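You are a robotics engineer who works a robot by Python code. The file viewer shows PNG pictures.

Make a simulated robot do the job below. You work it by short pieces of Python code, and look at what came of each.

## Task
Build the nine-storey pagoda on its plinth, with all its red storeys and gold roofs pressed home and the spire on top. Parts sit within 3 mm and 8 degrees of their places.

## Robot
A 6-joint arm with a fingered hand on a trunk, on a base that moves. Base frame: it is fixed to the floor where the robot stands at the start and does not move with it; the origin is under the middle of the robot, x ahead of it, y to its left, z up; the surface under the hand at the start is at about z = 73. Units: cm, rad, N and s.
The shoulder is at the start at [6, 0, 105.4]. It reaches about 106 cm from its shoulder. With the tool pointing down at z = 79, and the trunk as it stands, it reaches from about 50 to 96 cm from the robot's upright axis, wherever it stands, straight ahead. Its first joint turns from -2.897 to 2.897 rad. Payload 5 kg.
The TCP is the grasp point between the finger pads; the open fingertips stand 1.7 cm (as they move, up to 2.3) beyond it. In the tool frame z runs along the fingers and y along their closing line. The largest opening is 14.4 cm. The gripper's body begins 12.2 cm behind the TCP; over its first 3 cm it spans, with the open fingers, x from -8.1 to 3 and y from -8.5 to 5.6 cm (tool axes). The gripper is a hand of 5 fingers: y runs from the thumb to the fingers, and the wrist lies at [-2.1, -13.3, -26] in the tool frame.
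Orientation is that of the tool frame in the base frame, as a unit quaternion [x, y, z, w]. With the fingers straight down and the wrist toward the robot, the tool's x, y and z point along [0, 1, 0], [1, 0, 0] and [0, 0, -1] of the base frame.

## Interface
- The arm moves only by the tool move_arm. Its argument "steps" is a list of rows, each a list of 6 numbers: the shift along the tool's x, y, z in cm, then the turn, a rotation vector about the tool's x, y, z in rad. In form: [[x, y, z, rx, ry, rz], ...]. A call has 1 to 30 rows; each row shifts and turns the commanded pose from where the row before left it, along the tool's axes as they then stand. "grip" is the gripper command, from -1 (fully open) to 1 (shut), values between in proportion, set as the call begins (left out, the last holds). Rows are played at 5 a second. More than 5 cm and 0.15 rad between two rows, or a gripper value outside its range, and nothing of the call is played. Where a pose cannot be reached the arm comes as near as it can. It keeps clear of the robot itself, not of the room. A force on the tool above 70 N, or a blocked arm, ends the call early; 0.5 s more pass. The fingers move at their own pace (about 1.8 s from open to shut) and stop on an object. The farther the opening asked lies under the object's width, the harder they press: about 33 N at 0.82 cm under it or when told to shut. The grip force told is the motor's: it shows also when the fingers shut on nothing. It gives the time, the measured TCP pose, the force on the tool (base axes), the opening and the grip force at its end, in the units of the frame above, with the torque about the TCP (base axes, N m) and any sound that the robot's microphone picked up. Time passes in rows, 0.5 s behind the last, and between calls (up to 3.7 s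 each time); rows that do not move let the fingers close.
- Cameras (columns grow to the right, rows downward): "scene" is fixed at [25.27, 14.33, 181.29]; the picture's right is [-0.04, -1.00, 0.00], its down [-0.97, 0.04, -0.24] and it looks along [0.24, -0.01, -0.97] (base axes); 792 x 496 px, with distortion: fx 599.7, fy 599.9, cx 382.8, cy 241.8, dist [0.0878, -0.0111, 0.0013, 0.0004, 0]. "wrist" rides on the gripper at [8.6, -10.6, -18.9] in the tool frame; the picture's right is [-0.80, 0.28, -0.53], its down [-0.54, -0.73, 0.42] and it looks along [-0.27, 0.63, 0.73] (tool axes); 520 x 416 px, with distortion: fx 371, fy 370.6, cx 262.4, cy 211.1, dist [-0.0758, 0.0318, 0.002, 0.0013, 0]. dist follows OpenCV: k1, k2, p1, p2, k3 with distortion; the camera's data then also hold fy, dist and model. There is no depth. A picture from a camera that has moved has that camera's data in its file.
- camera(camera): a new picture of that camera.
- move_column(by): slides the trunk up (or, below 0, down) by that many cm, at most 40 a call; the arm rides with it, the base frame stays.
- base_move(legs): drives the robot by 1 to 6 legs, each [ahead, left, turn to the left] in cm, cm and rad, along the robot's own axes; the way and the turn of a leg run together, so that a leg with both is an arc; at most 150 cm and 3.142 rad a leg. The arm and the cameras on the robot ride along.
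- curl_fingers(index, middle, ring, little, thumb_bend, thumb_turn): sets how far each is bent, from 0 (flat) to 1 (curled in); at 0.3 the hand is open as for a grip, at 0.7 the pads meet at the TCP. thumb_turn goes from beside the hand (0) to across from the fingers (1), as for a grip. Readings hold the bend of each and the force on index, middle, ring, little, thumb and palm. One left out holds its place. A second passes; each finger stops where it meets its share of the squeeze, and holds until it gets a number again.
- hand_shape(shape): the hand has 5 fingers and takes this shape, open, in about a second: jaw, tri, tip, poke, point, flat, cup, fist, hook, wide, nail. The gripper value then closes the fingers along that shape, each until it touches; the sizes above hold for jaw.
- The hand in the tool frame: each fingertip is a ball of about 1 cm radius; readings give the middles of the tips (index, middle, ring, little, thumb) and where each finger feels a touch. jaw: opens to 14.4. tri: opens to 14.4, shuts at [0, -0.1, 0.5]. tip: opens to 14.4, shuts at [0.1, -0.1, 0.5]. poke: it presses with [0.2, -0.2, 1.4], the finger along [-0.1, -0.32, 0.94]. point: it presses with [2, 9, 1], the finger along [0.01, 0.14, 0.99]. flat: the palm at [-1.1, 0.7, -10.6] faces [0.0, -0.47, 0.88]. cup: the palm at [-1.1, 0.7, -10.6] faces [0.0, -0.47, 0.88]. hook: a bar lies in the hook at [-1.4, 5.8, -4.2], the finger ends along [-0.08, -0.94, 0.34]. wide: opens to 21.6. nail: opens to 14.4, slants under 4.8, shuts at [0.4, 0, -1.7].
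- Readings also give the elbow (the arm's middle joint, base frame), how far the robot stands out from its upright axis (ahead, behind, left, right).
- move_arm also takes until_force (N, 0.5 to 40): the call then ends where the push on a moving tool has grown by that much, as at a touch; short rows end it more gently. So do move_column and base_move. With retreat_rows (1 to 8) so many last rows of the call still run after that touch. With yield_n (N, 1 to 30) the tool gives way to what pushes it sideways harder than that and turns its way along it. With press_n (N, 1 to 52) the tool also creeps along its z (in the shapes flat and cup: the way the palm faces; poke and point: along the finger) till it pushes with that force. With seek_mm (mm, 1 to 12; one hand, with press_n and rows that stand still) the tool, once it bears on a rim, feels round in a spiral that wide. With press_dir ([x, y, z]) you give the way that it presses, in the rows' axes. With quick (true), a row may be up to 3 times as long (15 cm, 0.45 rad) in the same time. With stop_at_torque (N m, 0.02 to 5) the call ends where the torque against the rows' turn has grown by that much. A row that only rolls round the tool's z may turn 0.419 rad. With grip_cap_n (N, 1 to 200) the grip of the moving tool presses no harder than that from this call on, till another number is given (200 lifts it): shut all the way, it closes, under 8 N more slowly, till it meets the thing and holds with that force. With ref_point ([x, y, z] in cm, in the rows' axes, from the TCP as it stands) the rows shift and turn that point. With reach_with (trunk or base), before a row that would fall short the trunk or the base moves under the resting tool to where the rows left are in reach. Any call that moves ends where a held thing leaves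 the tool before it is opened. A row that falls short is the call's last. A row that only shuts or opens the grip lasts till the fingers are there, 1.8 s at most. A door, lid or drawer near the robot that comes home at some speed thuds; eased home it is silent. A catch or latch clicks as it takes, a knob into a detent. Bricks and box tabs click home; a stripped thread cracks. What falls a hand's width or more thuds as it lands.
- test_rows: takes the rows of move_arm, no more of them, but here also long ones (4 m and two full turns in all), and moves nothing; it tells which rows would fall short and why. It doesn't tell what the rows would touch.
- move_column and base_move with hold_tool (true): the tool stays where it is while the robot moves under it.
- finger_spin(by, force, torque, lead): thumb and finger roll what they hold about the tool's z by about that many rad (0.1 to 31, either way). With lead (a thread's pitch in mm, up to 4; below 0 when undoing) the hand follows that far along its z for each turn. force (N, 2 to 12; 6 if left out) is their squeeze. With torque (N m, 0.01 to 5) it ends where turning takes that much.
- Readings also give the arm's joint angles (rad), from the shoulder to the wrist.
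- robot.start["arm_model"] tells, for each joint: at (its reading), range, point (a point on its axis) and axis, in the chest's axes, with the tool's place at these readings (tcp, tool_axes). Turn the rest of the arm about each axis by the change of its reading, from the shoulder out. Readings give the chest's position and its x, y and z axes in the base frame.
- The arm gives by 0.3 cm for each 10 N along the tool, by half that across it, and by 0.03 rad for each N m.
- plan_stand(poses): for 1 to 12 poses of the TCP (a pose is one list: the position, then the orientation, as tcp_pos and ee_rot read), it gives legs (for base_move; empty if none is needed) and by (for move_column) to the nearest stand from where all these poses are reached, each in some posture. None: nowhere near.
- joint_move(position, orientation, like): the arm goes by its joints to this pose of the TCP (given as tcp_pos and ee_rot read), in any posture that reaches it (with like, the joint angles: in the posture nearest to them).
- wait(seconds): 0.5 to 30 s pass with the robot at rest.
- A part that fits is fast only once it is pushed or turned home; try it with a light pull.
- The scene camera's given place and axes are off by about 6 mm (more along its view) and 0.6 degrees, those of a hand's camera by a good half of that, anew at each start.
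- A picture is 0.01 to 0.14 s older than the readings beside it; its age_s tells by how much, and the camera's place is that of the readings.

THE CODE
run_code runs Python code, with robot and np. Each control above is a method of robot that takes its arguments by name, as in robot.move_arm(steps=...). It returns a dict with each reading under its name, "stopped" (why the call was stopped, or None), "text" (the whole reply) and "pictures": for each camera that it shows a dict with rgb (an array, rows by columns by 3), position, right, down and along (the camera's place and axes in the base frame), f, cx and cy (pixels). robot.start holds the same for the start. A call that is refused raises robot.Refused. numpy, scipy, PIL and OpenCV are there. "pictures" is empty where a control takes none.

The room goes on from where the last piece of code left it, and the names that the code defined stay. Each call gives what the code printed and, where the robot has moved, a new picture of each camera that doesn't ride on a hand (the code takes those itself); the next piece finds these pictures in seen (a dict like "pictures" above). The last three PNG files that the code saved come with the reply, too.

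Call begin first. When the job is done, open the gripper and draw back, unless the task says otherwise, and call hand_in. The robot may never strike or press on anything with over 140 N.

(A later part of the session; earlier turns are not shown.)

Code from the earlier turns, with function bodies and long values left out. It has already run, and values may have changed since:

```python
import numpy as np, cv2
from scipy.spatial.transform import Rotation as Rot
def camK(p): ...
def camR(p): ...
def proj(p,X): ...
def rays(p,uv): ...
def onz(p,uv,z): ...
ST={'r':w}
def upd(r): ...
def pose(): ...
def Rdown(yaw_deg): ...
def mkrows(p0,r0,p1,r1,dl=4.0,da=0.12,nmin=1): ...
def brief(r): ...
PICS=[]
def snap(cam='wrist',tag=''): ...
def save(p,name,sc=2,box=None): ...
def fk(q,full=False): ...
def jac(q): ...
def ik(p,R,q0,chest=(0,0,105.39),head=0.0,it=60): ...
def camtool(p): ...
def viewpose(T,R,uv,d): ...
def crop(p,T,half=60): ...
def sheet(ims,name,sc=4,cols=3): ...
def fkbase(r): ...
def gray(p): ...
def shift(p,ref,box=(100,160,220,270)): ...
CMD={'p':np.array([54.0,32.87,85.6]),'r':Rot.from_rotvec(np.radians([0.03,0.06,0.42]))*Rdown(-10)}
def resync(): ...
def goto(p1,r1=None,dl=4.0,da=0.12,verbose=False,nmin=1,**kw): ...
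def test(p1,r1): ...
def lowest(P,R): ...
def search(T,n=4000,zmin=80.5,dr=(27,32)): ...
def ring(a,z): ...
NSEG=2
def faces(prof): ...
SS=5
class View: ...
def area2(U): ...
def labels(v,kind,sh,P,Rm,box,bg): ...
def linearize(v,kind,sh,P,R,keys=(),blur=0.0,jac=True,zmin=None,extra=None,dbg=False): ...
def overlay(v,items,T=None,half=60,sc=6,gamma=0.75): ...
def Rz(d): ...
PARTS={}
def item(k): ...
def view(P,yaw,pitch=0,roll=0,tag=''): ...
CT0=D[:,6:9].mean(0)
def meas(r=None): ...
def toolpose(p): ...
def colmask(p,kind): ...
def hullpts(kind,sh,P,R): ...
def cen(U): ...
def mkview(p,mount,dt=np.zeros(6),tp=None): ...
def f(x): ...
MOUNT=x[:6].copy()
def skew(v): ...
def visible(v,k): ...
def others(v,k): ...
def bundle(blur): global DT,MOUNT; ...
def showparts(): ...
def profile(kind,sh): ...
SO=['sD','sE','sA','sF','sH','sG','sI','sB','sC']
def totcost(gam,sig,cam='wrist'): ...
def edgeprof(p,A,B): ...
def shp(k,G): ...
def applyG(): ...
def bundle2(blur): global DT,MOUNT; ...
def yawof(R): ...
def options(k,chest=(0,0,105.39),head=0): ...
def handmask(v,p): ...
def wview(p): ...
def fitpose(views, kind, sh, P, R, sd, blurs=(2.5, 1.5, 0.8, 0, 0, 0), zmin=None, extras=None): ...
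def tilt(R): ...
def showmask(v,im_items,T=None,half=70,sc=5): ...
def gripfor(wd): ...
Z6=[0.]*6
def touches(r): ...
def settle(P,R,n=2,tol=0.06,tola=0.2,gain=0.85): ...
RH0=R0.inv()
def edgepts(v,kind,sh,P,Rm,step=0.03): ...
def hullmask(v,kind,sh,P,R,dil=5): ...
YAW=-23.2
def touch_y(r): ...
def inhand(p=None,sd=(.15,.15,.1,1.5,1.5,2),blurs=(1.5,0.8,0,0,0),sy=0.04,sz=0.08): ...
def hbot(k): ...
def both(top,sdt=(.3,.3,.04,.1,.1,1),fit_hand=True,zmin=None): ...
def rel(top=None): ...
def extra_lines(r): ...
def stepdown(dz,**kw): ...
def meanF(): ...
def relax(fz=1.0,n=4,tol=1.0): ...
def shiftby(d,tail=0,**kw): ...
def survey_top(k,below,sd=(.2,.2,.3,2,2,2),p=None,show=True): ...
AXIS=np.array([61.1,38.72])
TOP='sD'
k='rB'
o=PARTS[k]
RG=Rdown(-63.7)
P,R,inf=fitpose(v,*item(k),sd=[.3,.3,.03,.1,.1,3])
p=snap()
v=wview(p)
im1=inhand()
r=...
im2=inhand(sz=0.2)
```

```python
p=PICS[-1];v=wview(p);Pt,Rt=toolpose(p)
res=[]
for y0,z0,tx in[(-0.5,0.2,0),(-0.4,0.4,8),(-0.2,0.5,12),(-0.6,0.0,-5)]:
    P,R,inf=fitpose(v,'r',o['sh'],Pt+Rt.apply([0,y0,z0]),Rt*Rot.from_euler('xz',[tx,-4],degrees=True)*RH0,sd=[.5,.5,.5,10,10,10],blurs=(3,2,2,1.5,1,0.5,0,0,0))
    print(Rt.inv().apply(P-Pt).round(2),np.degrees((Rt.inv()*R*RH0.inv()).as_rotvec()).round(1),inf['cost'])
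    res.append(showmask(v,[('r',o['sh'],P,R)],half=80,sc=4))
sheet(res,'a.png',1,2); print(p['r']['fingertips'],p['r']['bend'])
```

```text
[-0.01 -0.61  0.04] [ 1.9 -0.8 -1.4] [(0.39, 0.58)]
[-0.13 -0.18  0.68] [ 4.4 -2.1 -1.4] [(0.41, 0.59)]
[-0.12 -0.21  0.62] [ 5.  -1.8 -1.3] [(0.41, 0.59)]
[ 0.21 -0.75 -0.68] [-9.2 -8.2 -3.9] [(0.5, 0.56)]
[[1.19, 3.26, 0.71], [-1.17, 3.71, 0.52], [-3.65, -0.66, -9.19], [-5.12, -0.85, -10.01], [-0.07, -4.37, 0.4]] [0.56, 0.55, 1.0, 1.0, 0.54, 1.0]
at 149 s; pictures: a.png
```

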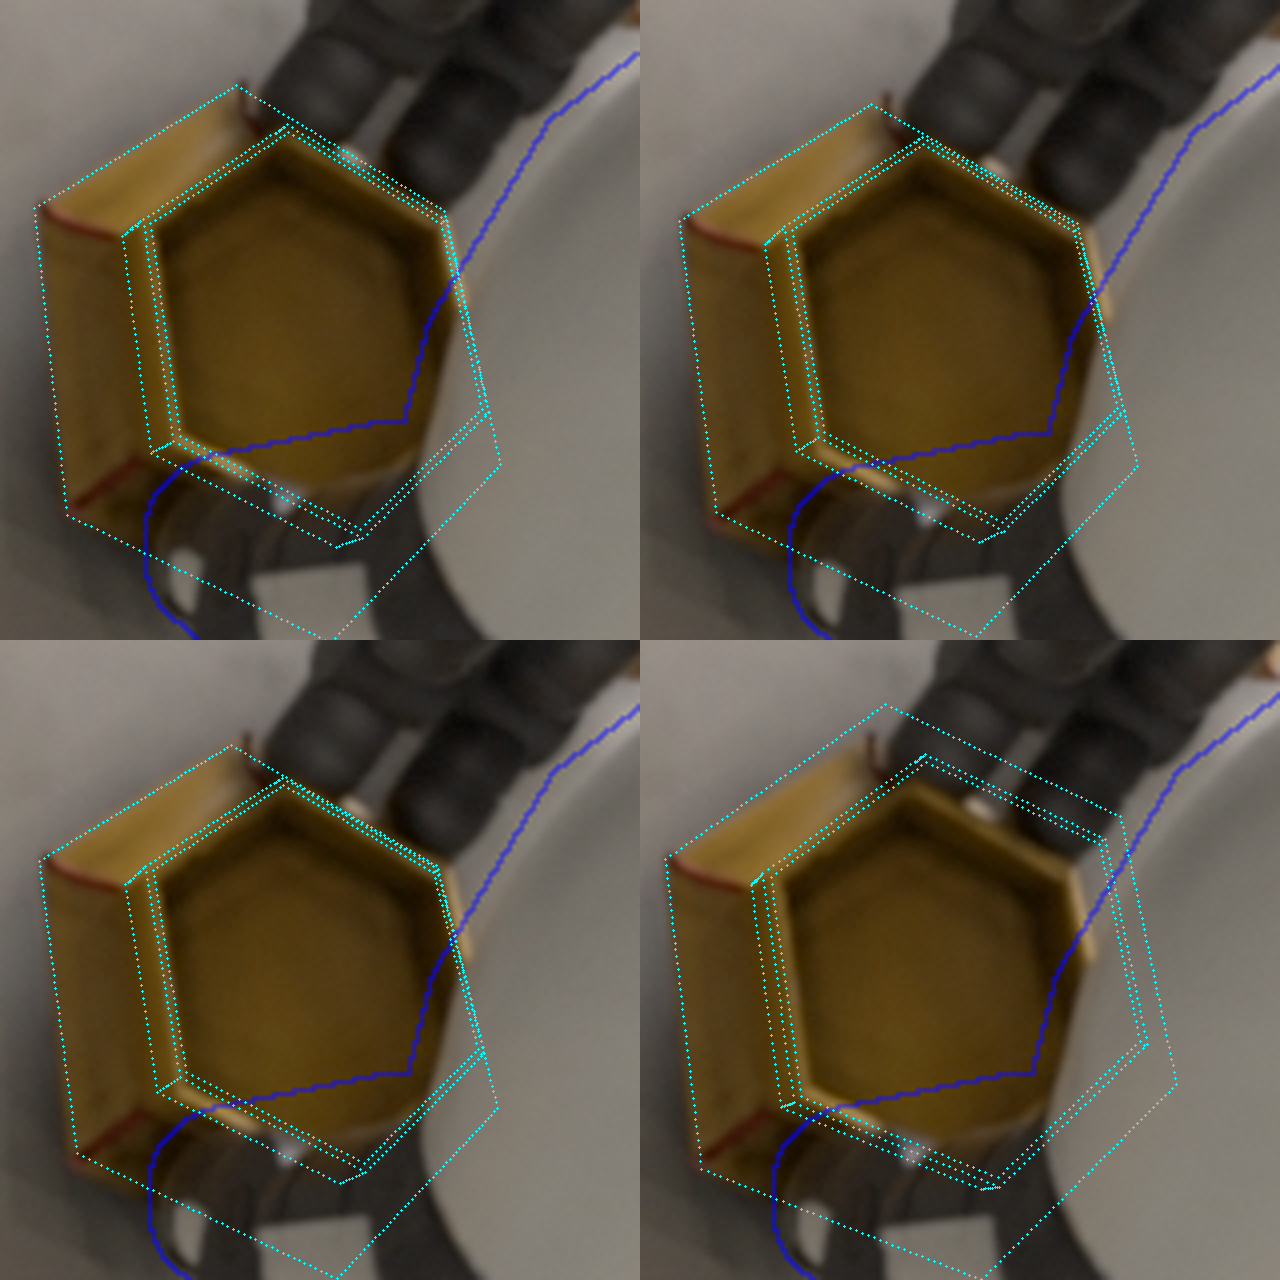

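```python
r=upd(robot.move_arm(steps=[[0,0,0.1,0,0,0]]*9,until_force=2)); resync(); print((meas()[0]-o['P']).round(2),r['force'],extra_lines(r))
r=upd(robot.move_arm(steps=[Z6],grip=gripfor(7.6)))
goto(CMD['p']+[0,0,4.5],dl=1.0)
def refit_table(k,sd=(.5,.5,.03,.1,.1,5),blurs=(3,2,1.2,0.6,0,0)):
    o=PARTS[k];p=snap();v=wview(p)
    P,R,inf=fitpose(v,*item(k),sd=list(sd),blurs=blurs,extras=[others(v,k)]);print(k,'table',P.round(2),round(yawof(R),1),inf['cost'],'moved',inf['d'])
    o['P'][:2]=P[:2];o['R']=Rz(yawof(R))
    return showmask(v,[item(k)],half=80,sc=4)
o['P'][:2]+=RG.apply([0,-0.6,0])[:2]
im1=refit_table('rB')
RG=Rdown(yawof(o['R'])-60)
goto(np.r_[o['P'][:2],o['P'][2]+1.6],RG,dl=1.0,grip=gripfor(2*o['sh']['a']+0.6))
G=np.r_[o['P'][:2],o['P'][2]+0.38]
goto(G,RG,dl=0.4); print(settle(G,RG,tola=0.8,tol=0.04),ST['r']['finger forces'],ST['r']['fingertips'])
r=upd(robot.move_arm(steps=[Z6],grip=1,grip_cap_n=8))
r=upd(robot.move_arm(steps=[Z6]*4))
print((meas()[0]-o['P']).round(2),r.get('mean force'),r['finger forces'],r.get('touch'),r['fingertips'],r['width'])
HOLD=dict(k='rB',ys=[],z0=0.38,Ph=np.array([0,-0.08,0.38]),Rh=RH0)
im2=inhand(sy=0.3)
sheet([im1,im2],'a.png',1)
```

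```text
[ 0.05 -0.04  0.13] [-0.4, 0.3, 0.3] ["stopped in row 9: the force on the tool changed by as much as was asked; the commanded pose now lies on the row's line, as far along as the tool got"]
rB table [71.62 12.32 75.08] -2.0 [(0.31, 0.75)] moved [ 0.02 -0.1   0.01 -0.02  0.01  1.66]
(array([ 0.03, -0.1 , -0.01]), array([ 0.1 , -0.26, -0.18])) [0.0, 0.0, 0.1, 0.0, 0.0, 0.0] [[1.23, 4.3, 0.58], [-1.4, 4.23, 0.43], [-3.55, -0.98, -7.92], [-5.2, -1.14, -8.81], [0.01, -4.37, 0.37]]
[ 0.04 -0.02  0.49] [-0.42, 0.2, 2.9] [2.4, 6.6, 0.0, 0.0, 8.0, 0.0] [[1.3, 2.74, 0.48], [-1.16, 3.0, 1.25], None, None, [-0.04, -3.32, 0.45]] [[1.24, 3.41, 0.62], [-1.24, 3.48, 0.58], [-3.55, -0.88, -9.0], [-5.21, -0.91, -9.83], [0.02, -4.24, 0.47]] 5.37
inhand [-0.09 -0.02  0.36] lam 0.08 y0 -0.22 rot [-0.6 -3.5  1.1] [(0.59, 0.59)]
at 160 s; pictures: scene, a.png
```

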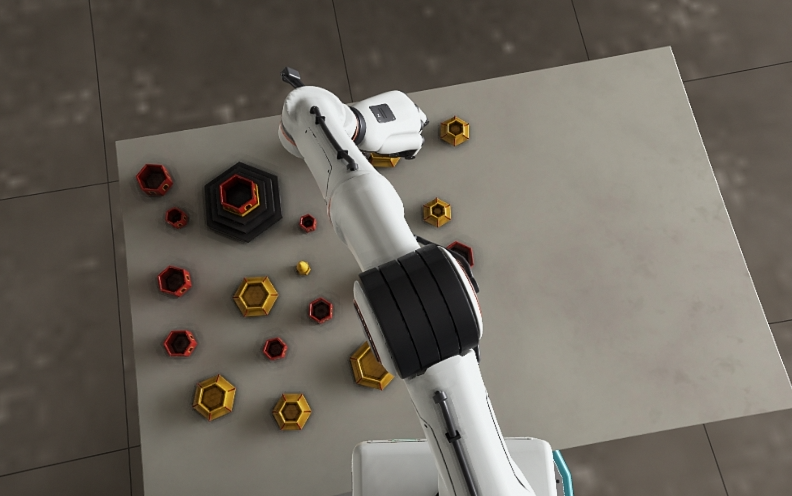

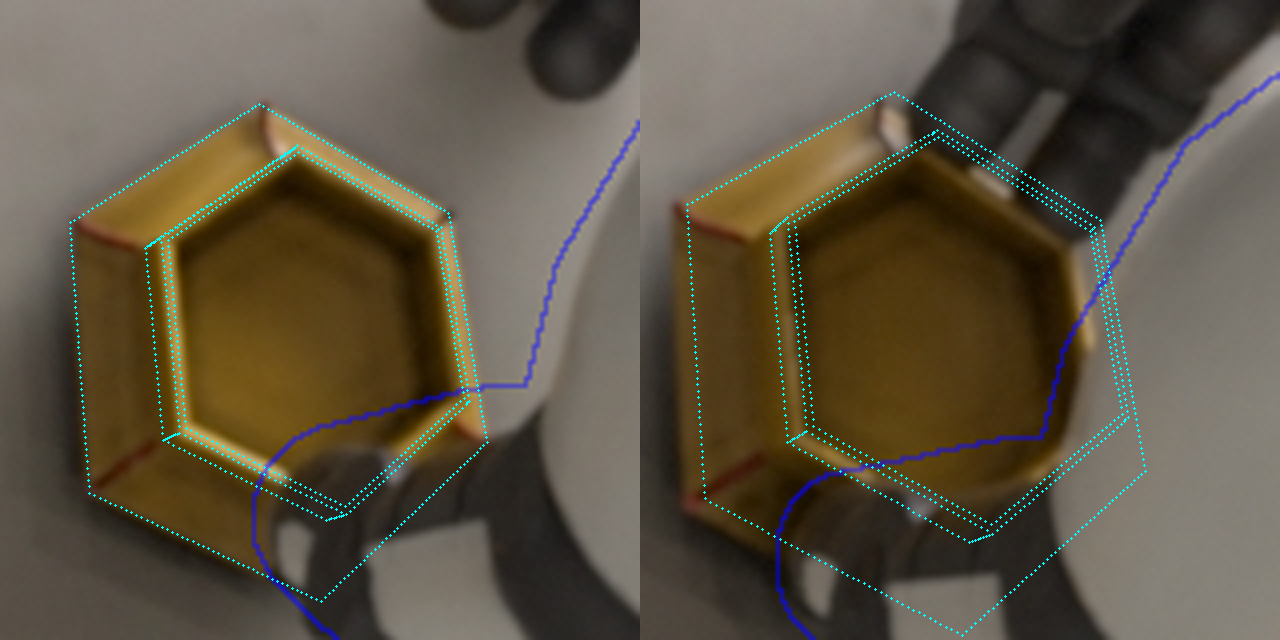

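```python
for i in range(2):
    r=shiftby(np.array([0,0,0.4]),tail=2); print((meas()[0]-o['P']).round(2),r.get('mean force'),r['finger forces'],r.get('touch'),r['width'],extra_lines(r))
def touch_y(r):
    t=r.get('touch')
    if not t or t[4] is None: return None
    a=PARTS[HOLD['k']]['sh']['a']; tips=r['fingertips']
    c=[t[4][1]+a] if abs(t[4][2]-tips[4][2])<0.45 else []
    f=[t[i][1]-a for i in(0,1) if t[i] is not None and abs(t[i][2]-tips[i][2])<0.45]
    if f: c.append(np.mean(f))
    return np.mean(c) if c else None
def inhand(p=None,sy=0.05,sz=0.12,wide=True):
    p=p or snap(); v=wview(p); Pt,Rt=toolpose(p); o=PARTS[HOLD['k']]
    ty=touch_y(p['r'])
    if ty is not None: HOLD['ys'].append(ty)
    y0=np.mean(HOLD['ys'][-3:]) if HOLD['ys'] else HOLD['Ph'][1]
    best=None
    starts=[(0,0,0),(0.15,0,0),(-0.15,0,0),(0,0.2,0),(0,-0.2,0),(0,0,4),(0,0,-4)] if wide else [(0,0,0)]
    for dx,dz,dr in starts:
        P,R,inf=fitpose(v,o['kind'],o['sh'],Pt+Rt.apply([HOLD['Ph'][0]+dx,y0,HOLD['z0']+dz]),Rt*Rz(dr)*HOLD['Rh'],sd=[.25,.25,.2,3,3,4],blurs=(1.5,0.8,0,0))
        if best is None or inf['cost'][0][0]<best[2]['cost'][0][0]: best=(P,R,inf)
    P,R,inf=fitpose(v,o['kind'],o['sh'],best[0],best[1],sd=[.25,.25,.2,3,3,4],blurs=(0,0))
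    im=showmask(v,[(o['kind'],o['sh'],P,R)],half=80,sc=4)
    Ph,Rh=Rt.inv().apply(P-Pt),Rt.inv()*R
    d=Ph-(CT0+MOUNT[:3]);d/=np.linalg.norm(d)
    lam=(d[1]*(y0-Ph[1])/sy**2+d[2]*(HOLD['z0']-Ph[2])/sz**2)/(d[1]**2/sy**2+d[2]**2/sz**2+1/0.25**2)
    HOLD['Ph'],HOLD['Rh']=Ph+lam*d,Rh
    print('inhand',HOLD['Ph'].round(2),'lam %.2f y0 %.2f'%(lam,y0),'rot',np.degrees((Rh*RH0.inv()).as_rotvec()).round(1),inf['cost'])
    return im
goto(CMD['p']+[0,0,4],dl=1.0); print(ST['r']['touch'],ST['r']['finger forces'])
im1=inhand()
goto(CMD['p']+[-3,-6,5],dl=2.0); print(ST['r']['touch'],ST['r']['finger forces'])
im2=inhand()
sheet([im1,im2],'a.png',1)
```

```text
[-0.04 -0.12  0.53] [0.11, -0.03, -0.62] [3.0, 5.0, 0.0, 0.1, 7.7, 0.0] [[1.29, 2.79, 0.59], [-1.14, 2.85, 0.79], None, None, [-0.02, -3.11, 0.5]] 5.32 []
[-0.01 -0.07  1.07] [0.04, 0.05, -0.54] [3.0, 5.0, 0.1, 0.0, 7.6, 0.0] [[1.33, 2.84, 0.61], [-1.2, 2.84, 0.79], None, None, [0.0, -3.17, 0.44]] 5.32 []
[[1.3, 2.8, 0.63], [-1.21, 2.82, 0.81], None, None, [-0.07, -3.23, 0.45]] [2.9, 5.0, 0.0, 0.0, 7.6, 0.0]
inhand [ 0.07 -0.23  0.27] lam 0.48 y0 -0.22 rot [-0.3 -6.   2.6] [(0.64, 0.58)]
[[1.28, 2.81, 0.57], [-1.2, 2.83, 0.78], None, None, [0.01, -3.18, 0.53]] [2.8, 4.9, 0.0, 0.1, 7.7, 0.0]
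inhand [ 0.06 -0.22  0.27] lam 0.51 y0 -0.20 rot [-0.2 -5.   2.4] [(0.77, 0.58)]
at 164 s; pictures: scene, a.png
```

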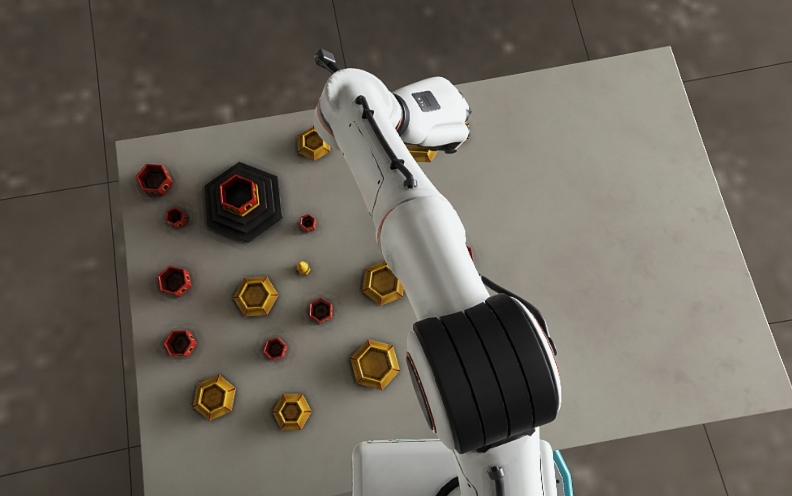

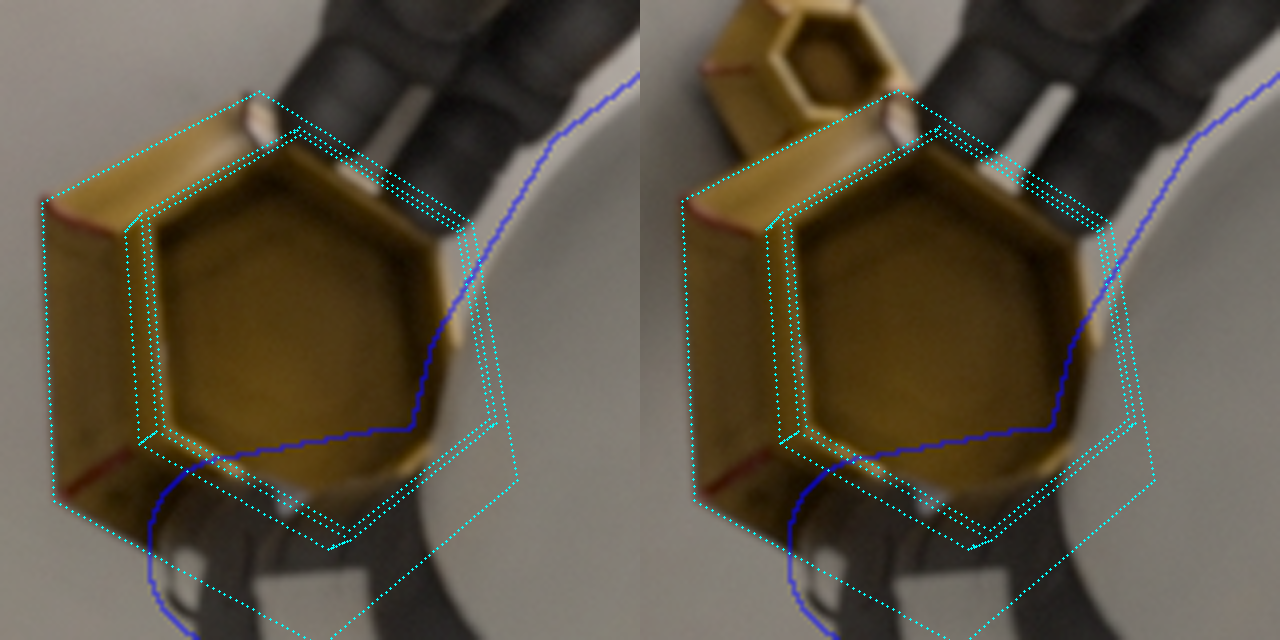

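```python
def fingerpolys(v,p):
    P,R=toolpose(p); tips=np.array(p['r']['fingertips']); out=[]; t=np.linspace(0,6.28,24)
    for i in((0,) if p['r']['shape'] in('tip','nail') else (1,0)):
        U=[]
        for c,r_ in[(tips[i],1.0),(tips[i]+[0,0.75,-2.2],1.05)]:
            X=P+R.apply(c);u=v.proj(X)[0];U.append(u+r_*371/np.linalg.norm(X-v.pos)*np.c_[np.cos(t),np.sin(t)])
        out.append(cv2.convexHull(np.concatenate(U).astype(np.float32))[:,0])
    return out
def wview(p):
    v=mkview(p,MOUNT); v.mask=handmask(v,p); v.fing=fingerpolys(v,p); return v
def labels(v,kind,sh,P,Rm,box,bg):
    outer,inner=profile(kind,sh)
    def pix(X): return ((v.proj(X@Rm.T+P)-box[:2]+0.5)*SS-0.5)
    def ip(U): return np.round(U*16).astype(np.int32)
    L=bg.copy(); U=pix(faces(outer)); ar=area2(U); n=19; I=ip(U)
    kf={'r':2*6*NSEG,'s':0,'p':0}[kind]
    for k in range(len(U)):
        if k==kf:
            for j,F in enumerate(getattr(v,'fing',[])): cv2.fillConvexPoly(L,ip((F-box[:2]+0.5)*SS-0.5),17+j,8,4)
        if ar[k]<0: cv2.fillConvexPoly(L,I[k],n+k,8,4)
    n+=len(U)
    Li=np.full_like(L,n); n+=1; U=pix(faces(inner)); ar=area2(U); I=ip(U)
    for k in range(len(U)):
        if ar[k]>0: cv2.fillConvexPoly(Li,I[k],n+k,8,4)
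    n+=len(U)
    M=np.zeros_like(L); cv2.fillConvexPoly(M,ip(pix(ring(*inner[-1][:2])[:6])),1,8,4)
    np.copyto(L,Li,where=M>0)
    return L,n
_sm0=showmask
def showmask(v,items,T=None,half=70,sc=5):
    im=_sm0(v,items,T,half,sc); c=v.proj(items[0][2] if T is None else T)[0].round().astype(int)
    for F in getattr(v,'fing',[]): cv2.polylines(im,[np.round((F-c+half+0.5)*sc).astype(np.int32)],True,(255,120,0),1)
    return im
p=PICS[-2];v=wview(p);Pt,Rt=toolpose(p);res=[]
for x0,y0,z0,tx,ty in[(0.1,-0.3,0.4,0,0),(0.1,-0.2,0.5,3,-3),(0.2,-0.2,0.5,5,-6),(0.2,-0.3,0.4,0,3)]:
    P,R,inf=fitpose(v,'r',o['sh'],Pt+Rt.apply([x0,y0,z0]),Rt*Rot.from_euler('xy',[tx,ty],degrees=True)*RH0,sd=[.3,.3,.3,5,5,5],blurs=(1.5,1,0.5,0,0,0,0))
    print(Rt.inv().apply(P-Pt).round(2),np.degrees((Rt.inv()*R*RH0.inv()).as_rotvec()).round(1),inf['cost'])
    res.append(showmask(v,[('r',o['sh'],P,R)],half=80,sc=5))
sheet(res,'a.png',1,2)
```

```text
[ 0.06 -0.23  0.57] [1.9 0.1 1.5] [(0.32, 0.61)]
[ 0.06 -0.21  0.61] [1.8 0.4 1.4] [(0.33, 0.61)]
[ 0.03 -0.17  0.72] [1.6 0.7 1.3] [(0.32, 0.61)]
[ 0.05 -0.2   0.65] [1.5 0.6 1.3] [(0.32, 0.61)]
at 164 s; pictures: a.png
```

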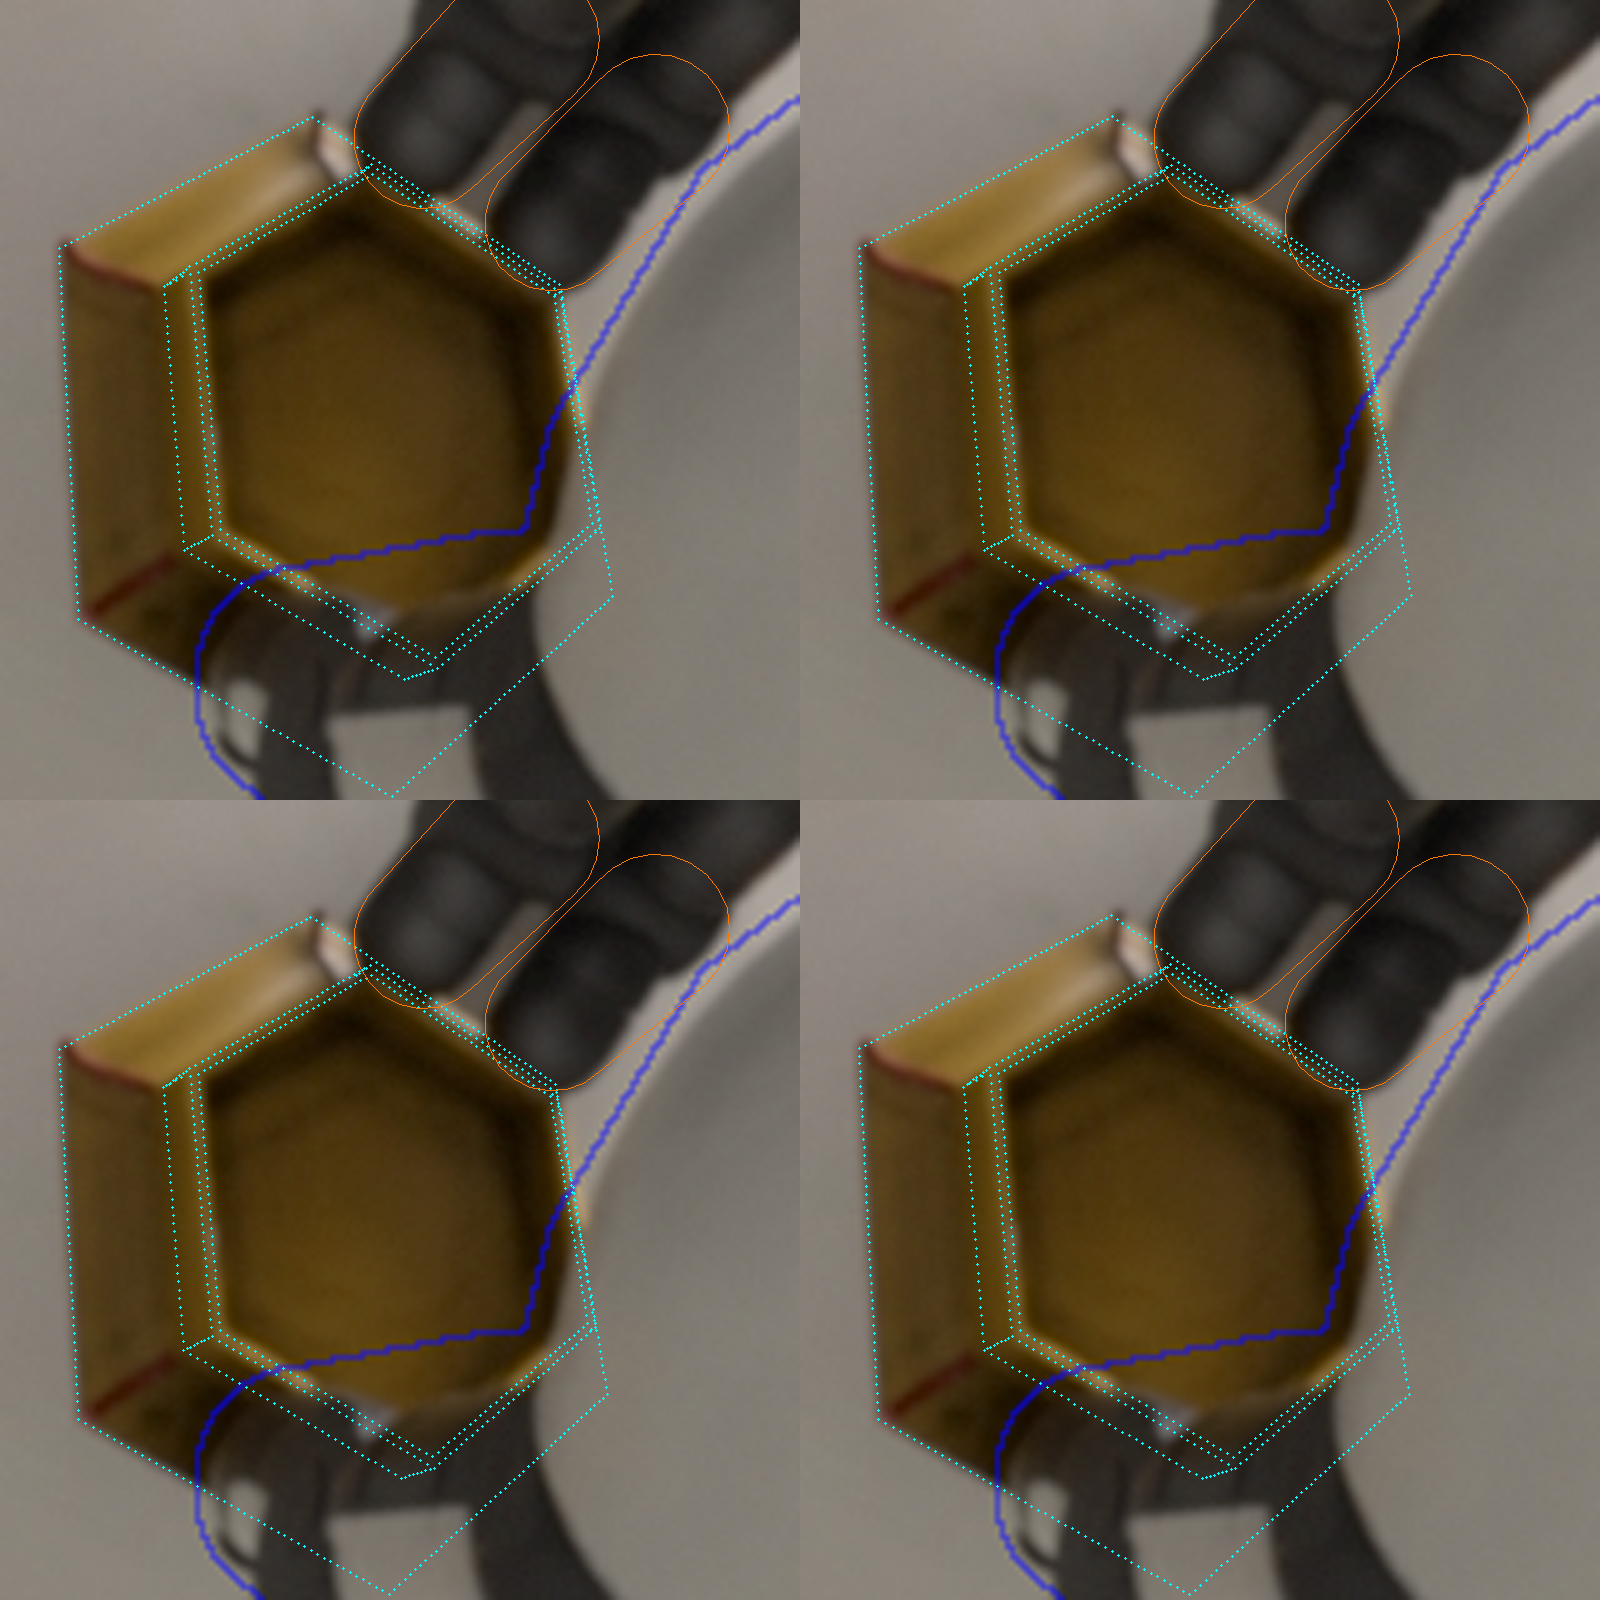

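```python
HOLD['Ph']=np.array([0.06,-0.22,0.59]);HOLD['Rh']=Rot.from_rotvec(np.radians([1.8,0.3,1.4]))*RH0;HOLD['z0']=0.55
def fingerpolys(v,p):
    P,R=toolpose(p); tips=np.array(p['r']['fingertips']); out=[]; t=np.linspace(0,6.28,24)
    for i in((0,) if p['r']['shape'] in('tip','nail') else (1,0)):
        U=[]
        for c,r_ in[(tips[i],0.98),(tips[i]+[0.05,1.15,-2.0],1.0)]:
            X=P+R.apply(c);u=v.proj(X)[0];U.append(u+r_*371/np.linalg.norm(X-v.pos)*np.c_[np.cos(t),np.sin(t)])
        out.append(cv2.convexHull(np.concatenate(U).astype(np.float32))[:,0])
    return out
for k in SO: PARTS[k]['sh'].update(t0=0.1,t=0.3,cd=0.15)
TYAW=-23.3
def toolfor(gap,yaw=None):
    # tool pose that puts the held part level, its bottom `gap` above the top rim of the tower
    Rp=Rz(TYAW if yaw is None else yaw); R=Rp*HOLD['Rh'].inv()
    return PARTS[TOP]['P']+[0,0,gap+hbot(HOLD['k'])]-R.apply(HOLD['Ph']),R
def looktop(sd=(.25,.25,.03,.1,.1,1)):
    p=snap(); v=wview(p);Pt,Rt=toolpose(p);o=PARTS[HOLD['k']];t=PARTS[TOP]
    held=(o['kind'],o['sh'],Pt+Rt.apply(HOLD['Ph']),Rt*HOLD['Rh'])
    ex=hullmask(v,*held); fm=np.zeros(ex.shape,np.uint8)
    for F in v.fing: cv2.fillConvexPoly(fm,F.round().astype(np.int32),1)
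    ex&=cv2.dilate(fm,np.ones((5,5),np.uint8))==0; v.fing=[]
    P,R,inf=fitpose(v,*item(TOP),sd=list(sd),extras=[ex],blurs=(1.5,0.8,0,0,0),zmin=-0.9 if t['kind']=='s' else None)
    print('top',P.round(2),'vs',t['P'].round(2),round(yawof(R),1),inf['cost'],inf['sd'][:2],'touch',p['r'].get('touch'))
    return P,R,showmask(v,[held,(t['kind'],t['sh'],P,R)],T=(held[2]+P)/2,half=105,sc=4)
P5,R5=toolfor(5)
goto(np.r_[CMD['p'][:2],P5[2]+2]); goto(P5+[0,0,2],R5,dl=3,da=0.08); goto(P5,R5,verbose=True)
P,R,im1=looktop()
goto(*toolfor(3)); P2,R2,im2=looktop()
sheet([im1,im2],'a.png',1)
```

```text
tcp [61.26, 38.58, 87.06] q [0.829, 0.559, 0.006, 0.013] F [-0.7, 1.0, 0.0] T [0.02, -0.02, 0.01] w 5.26 ff [2.7, 5.1, 0.0, 0.0, 7.7, 0.1] stop None
  err [-0.05 -0.04  0.05] [ 0.1   0.22 -0.15] q [-0.791, 0.583, 0.0, 1.587, -1.119, 1.03, 1.426]
top [61.1  38.68 79.38] vs [61.1  38.72 79.38] -23.3 [(0.22, 0.45)] [0.02 0.02] touch [[1.28, 2.77, 0.62], [-1.19, 2.76, 0.67], None, None, [-0.03, -3.18, 0.47]]
top [61.14 38.71 79.36] vs [61.1  38.72 79.38] -23.6 [(0.24, 0.27)] [0.03 0.02] touch [[1.26, 2.8, 0.66], [-1.15, 2.82, 0.74], None, None, [0.02, -3.15, 0.53]]
at 169 s; pictures: scene, a.png
```

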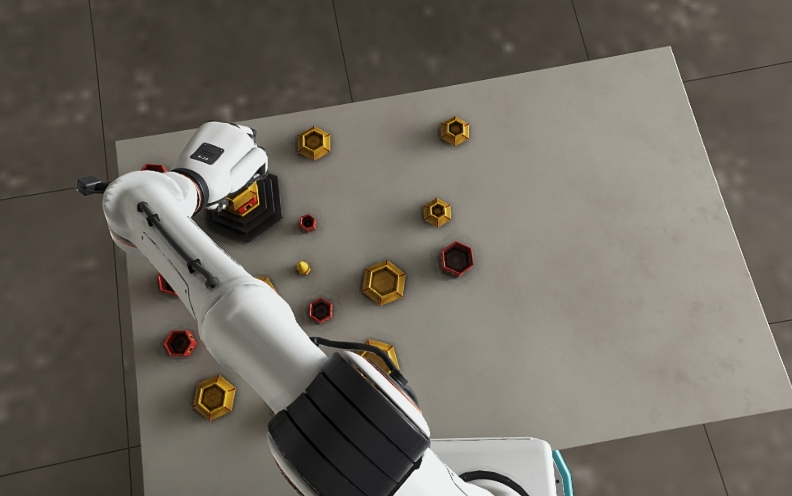

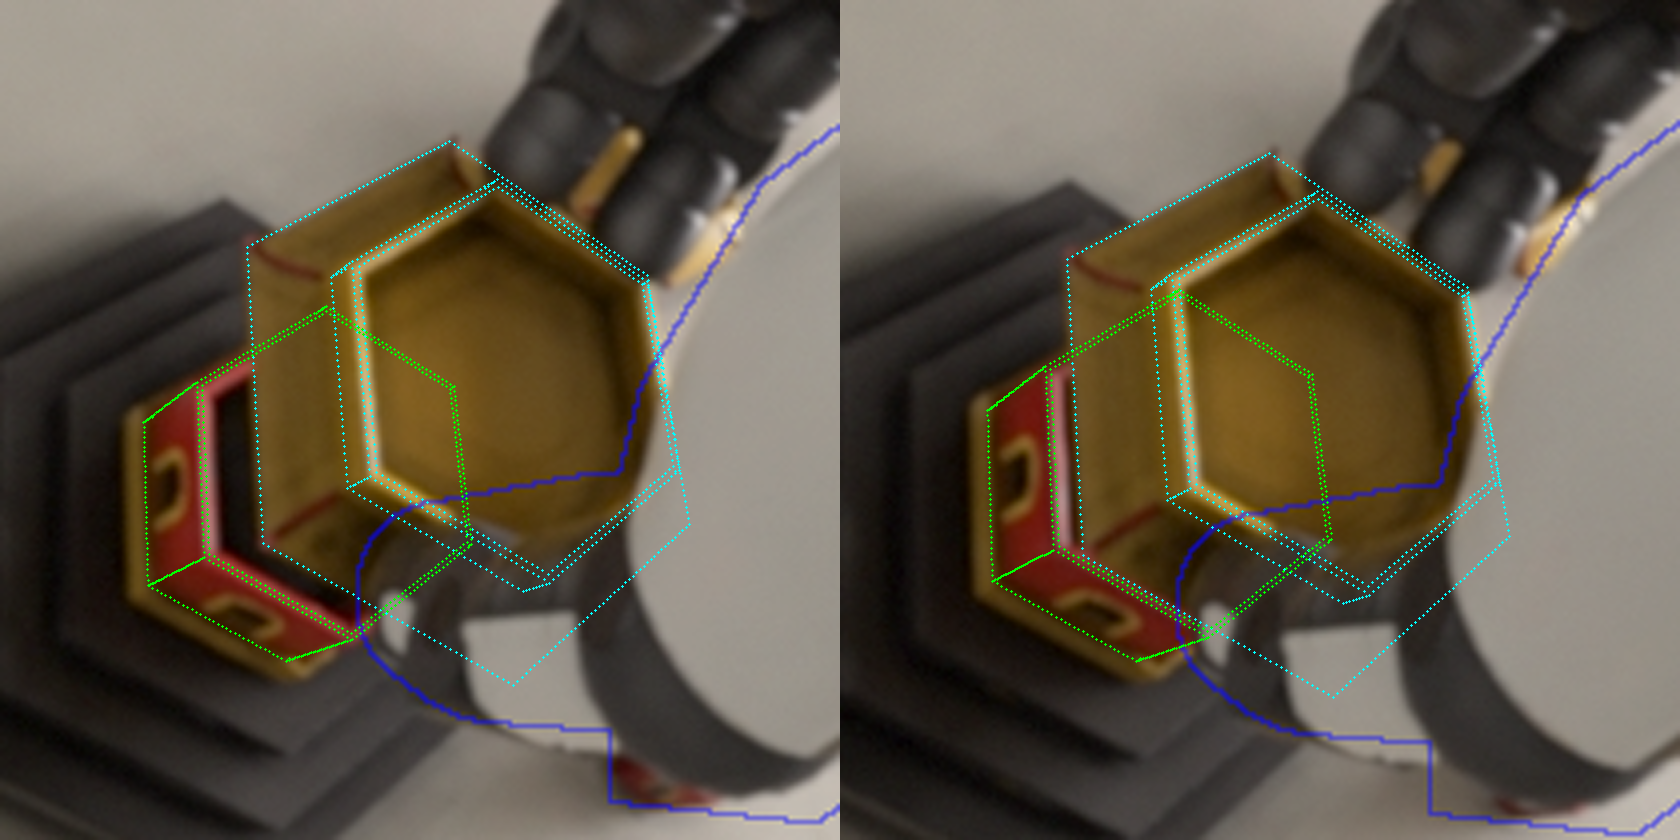

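```python
old=(HOLD['Ph'].copy(),HOLD['Rh']); im0=inhand(PICS[-1],wide=False)
HOLD['Ph']=(HOLD['Ph']+old[0])/2; HOLD['Rh']=Rot.from_quat([HOLD['Rh'].as_quat(),old[1].as_quat()]).mean()
def approach(gap=0.4):
    P,R=toolfor(gap+0.5); goto(P,R,dl=1.0)
    e=rel(); shiftby(np.r_[-e[:2]*0.8,-0.25]); e1=rel(); shiftby(np.r_[-e1[:2]*0.6,gap-e1[2]]); print('approach',e,e1,rel())
def insert(fmax=14,step=0.12,nmax=30,after=2,depth=None,flat=7):
    snapped=False;n=0
    for i in range(nmax):
        r=shiftby(np.array([0,0,-step]),tail=3);F=np.array(r.get('mean force',r['force']));e=rel();x=extra_lines(r)
        print(e,'F',F,'ff',[r['finger forces'][j] for j in(0,1,4)],x if x else '')
        if any('snap' in l or 'click' in l for l in x): snapped=True
        if r['stopped']: resync(); break
        if snapped and F[2]>7: break
        if F[2]>fmax or np.hypot(*F[:2])>flat: break
        if depth is not None and e[2]<-depth: break
    return snapped
approach(); ok=insert(depth=1.4); print(ok,ST['r']['touch'])
p=snap(); sheet([im0,crop(p,meas()[0],80).repeat(4,0).repeat(4,1)],'a.png',1)
```

```text
inhand [ 0.04 -0.21  0.6 ] lam 0.12 y0 -0.19 rot [ 2.  -0.1  1.1] [(0.52, 0.6)]
approach [ 0.08 -0.1   0.99] [0.02 0.07 0.76] [-0.13 -0.01  0.47]
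[-0.01  0.06  0.34] F [ 0.09  0.19 -0.83] ff [2.8, 4.9, 7.4] 
[-0.05 -0.07  0.22] F [ 0.04  0.01 -0.76] ff [2.8, 5.0, 7.5] 
[-0.11 -0.01  0.01] F [ 0.16 -0.13 -0.46] ff [2.8, 5.0, 7.6] 
[-0.1  -0.05 -0.1 ] F [ 0.    0.03 -0.81] ff [2.8, 4.9, 7.6] 
[-0.07 -0.04 -0.19] F [0.39 0.03 0.19] ff [3.1, 5.3, 7.6] 
[-0.03  0.04 -0.23] F [ 0.9  -1.22  1.93] ff [3.0, 6.7, 7.1] 
[-0.11 -0.01 -0.47] F [ 1.23 -0.66  0.05] ff [2.8, 6.4, 6.9] 
[-0.08 -0.01 -0.54] F [ 1.26 -0.3  -0.28] ff [2.7, 6.7, 7.0] 
[-0.06 -0.03 -0.52] F [ 1.58 -0.05  2.19] ff [2.6, 8.2, 7.3] ['heard: snap']
[-0.01 -0.03 -0.51] F [ 1.   -0.95  4.6 ] ff [2.5, 8.9, 7.6] 
[-0.01 -0.05 -0.56] F [ 0.34 -1.03  6.14] ff [2.5, 9.7, 8.1] 
[-0.02 -0.03 -0.53] F [-0.06 -1.29  8.15] ff [2.4, 10.6, 8.0] 
True [[1.33, 2.8, 0.55], [-1.24, 2.97, 1.25], None, None, [0.04, -3.13, 0.36]]
at 182 s; pictures: scene, a.png
```

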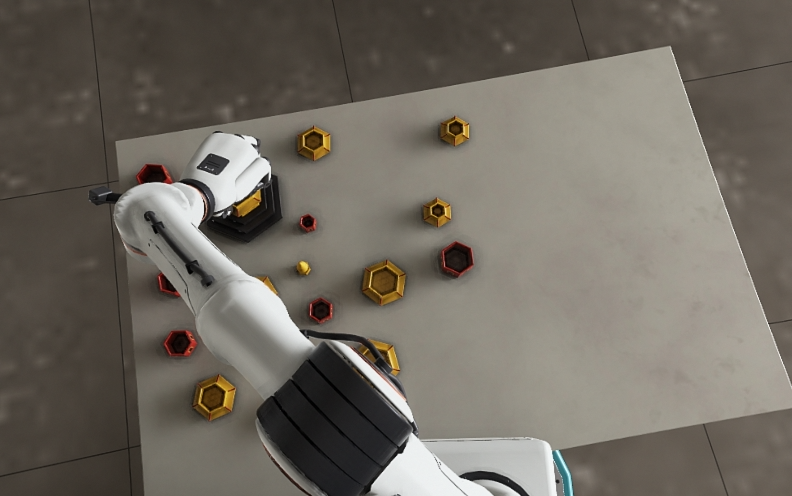

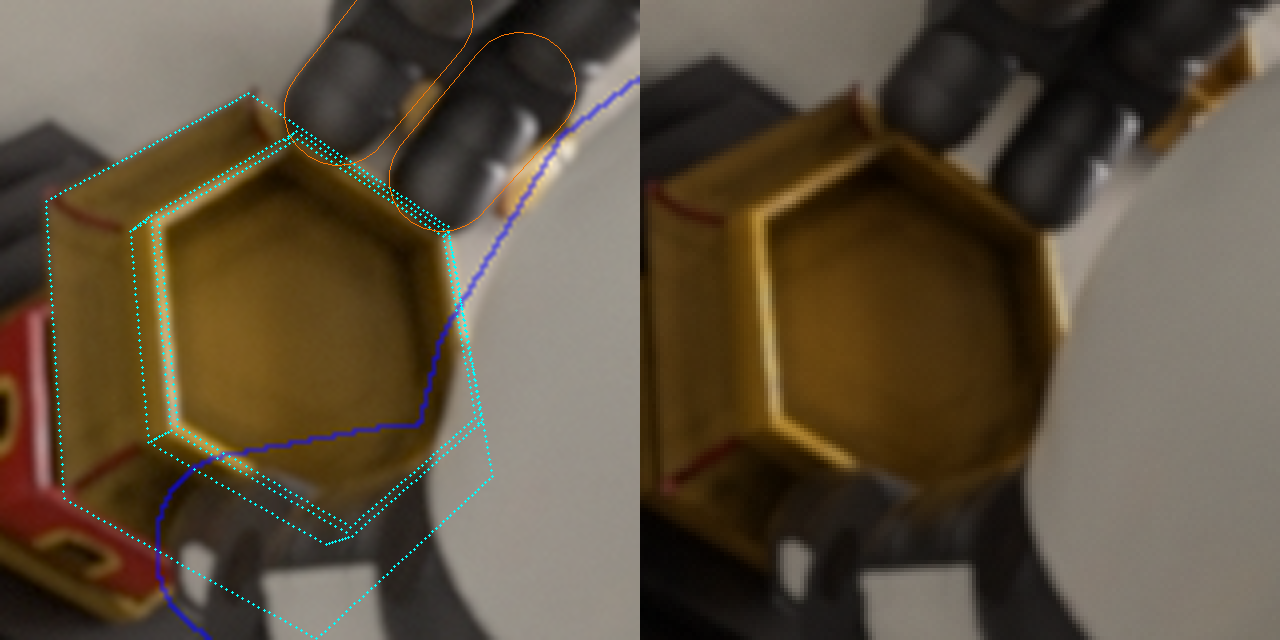

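```python
def release(extra=1.8):
    global TOP,HOLD
    k=HOLD['k'];o=PARTS[k]
    relax(fz=0.5)
    r=upd(robot.move_arm(steps=[Z6],grip=gripfor(2*o['sh']['a']+extra))); print('released w',r['width'],r['finger forces'],r['force'],extra_lines(r))
    resync(); goto(CMD['p']+[0,0,2.0],dl=0.7); goto(CMD['p']+[0,0,4.0],dl=2)
    o['sh']['air']=0; o['P']=PARTS[TOP]['P']+[0,0,hbot(k)-(0.9 if o['kind']=='s' else 0.5)]; o['R']=Rz(TYAW); TOP=k; HOLD=None
def check_top(update=True):
    o=PARTS[TOP]; R=Rdown(TYAW); vs_=[]
    for off,rr in(([0,0,0],R),([-3.5,-3,-1],R),([2.5,-6,-2],R)):
        P=o['P']+[0,0,6]+R.apply([off[0],off[1],0])+[0,0,off[2]]; goto(P,rr); v=wview(snap()); v.fing=[]; vs_.append(v)
    P,R,inf=fitpose(vs_,*item(TOP),sd=[.3,.3,.3,2,2,2],zmin=-0.9 if o['kind']=='s' else None)
    print(TOP,'seated at',P.round(2),'expected',o['P'].round(2),'yaw',round(yawof(R),1),'tilt',tilt(R),inf['cost'])
    ims=[showmask(v,[(o['kind'],o['sh'],P,R)],half=80,sc=4) for v in vs_]
    return P,R,ims
release(); P,R,ims=check_top(); sheet(ims,'a.png',1)
```

```text
relaxed [-0.99 -0.6   1.42]
released w 7.71 [0.0, 0.1, 0.0, 0.0, 0.0, 0.0] [-0.4, -0.5, 0.1] []
rB seated at [61.08 38.75 81.  ] expected [61.1  38.72 80.9 ] yaw -23.8 tilt [0.39 0.63] [(0.39, 0.8), (0.42, 1.0), (0.62, 0.79)]
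at 193 s; pictures: scene, a.png
```

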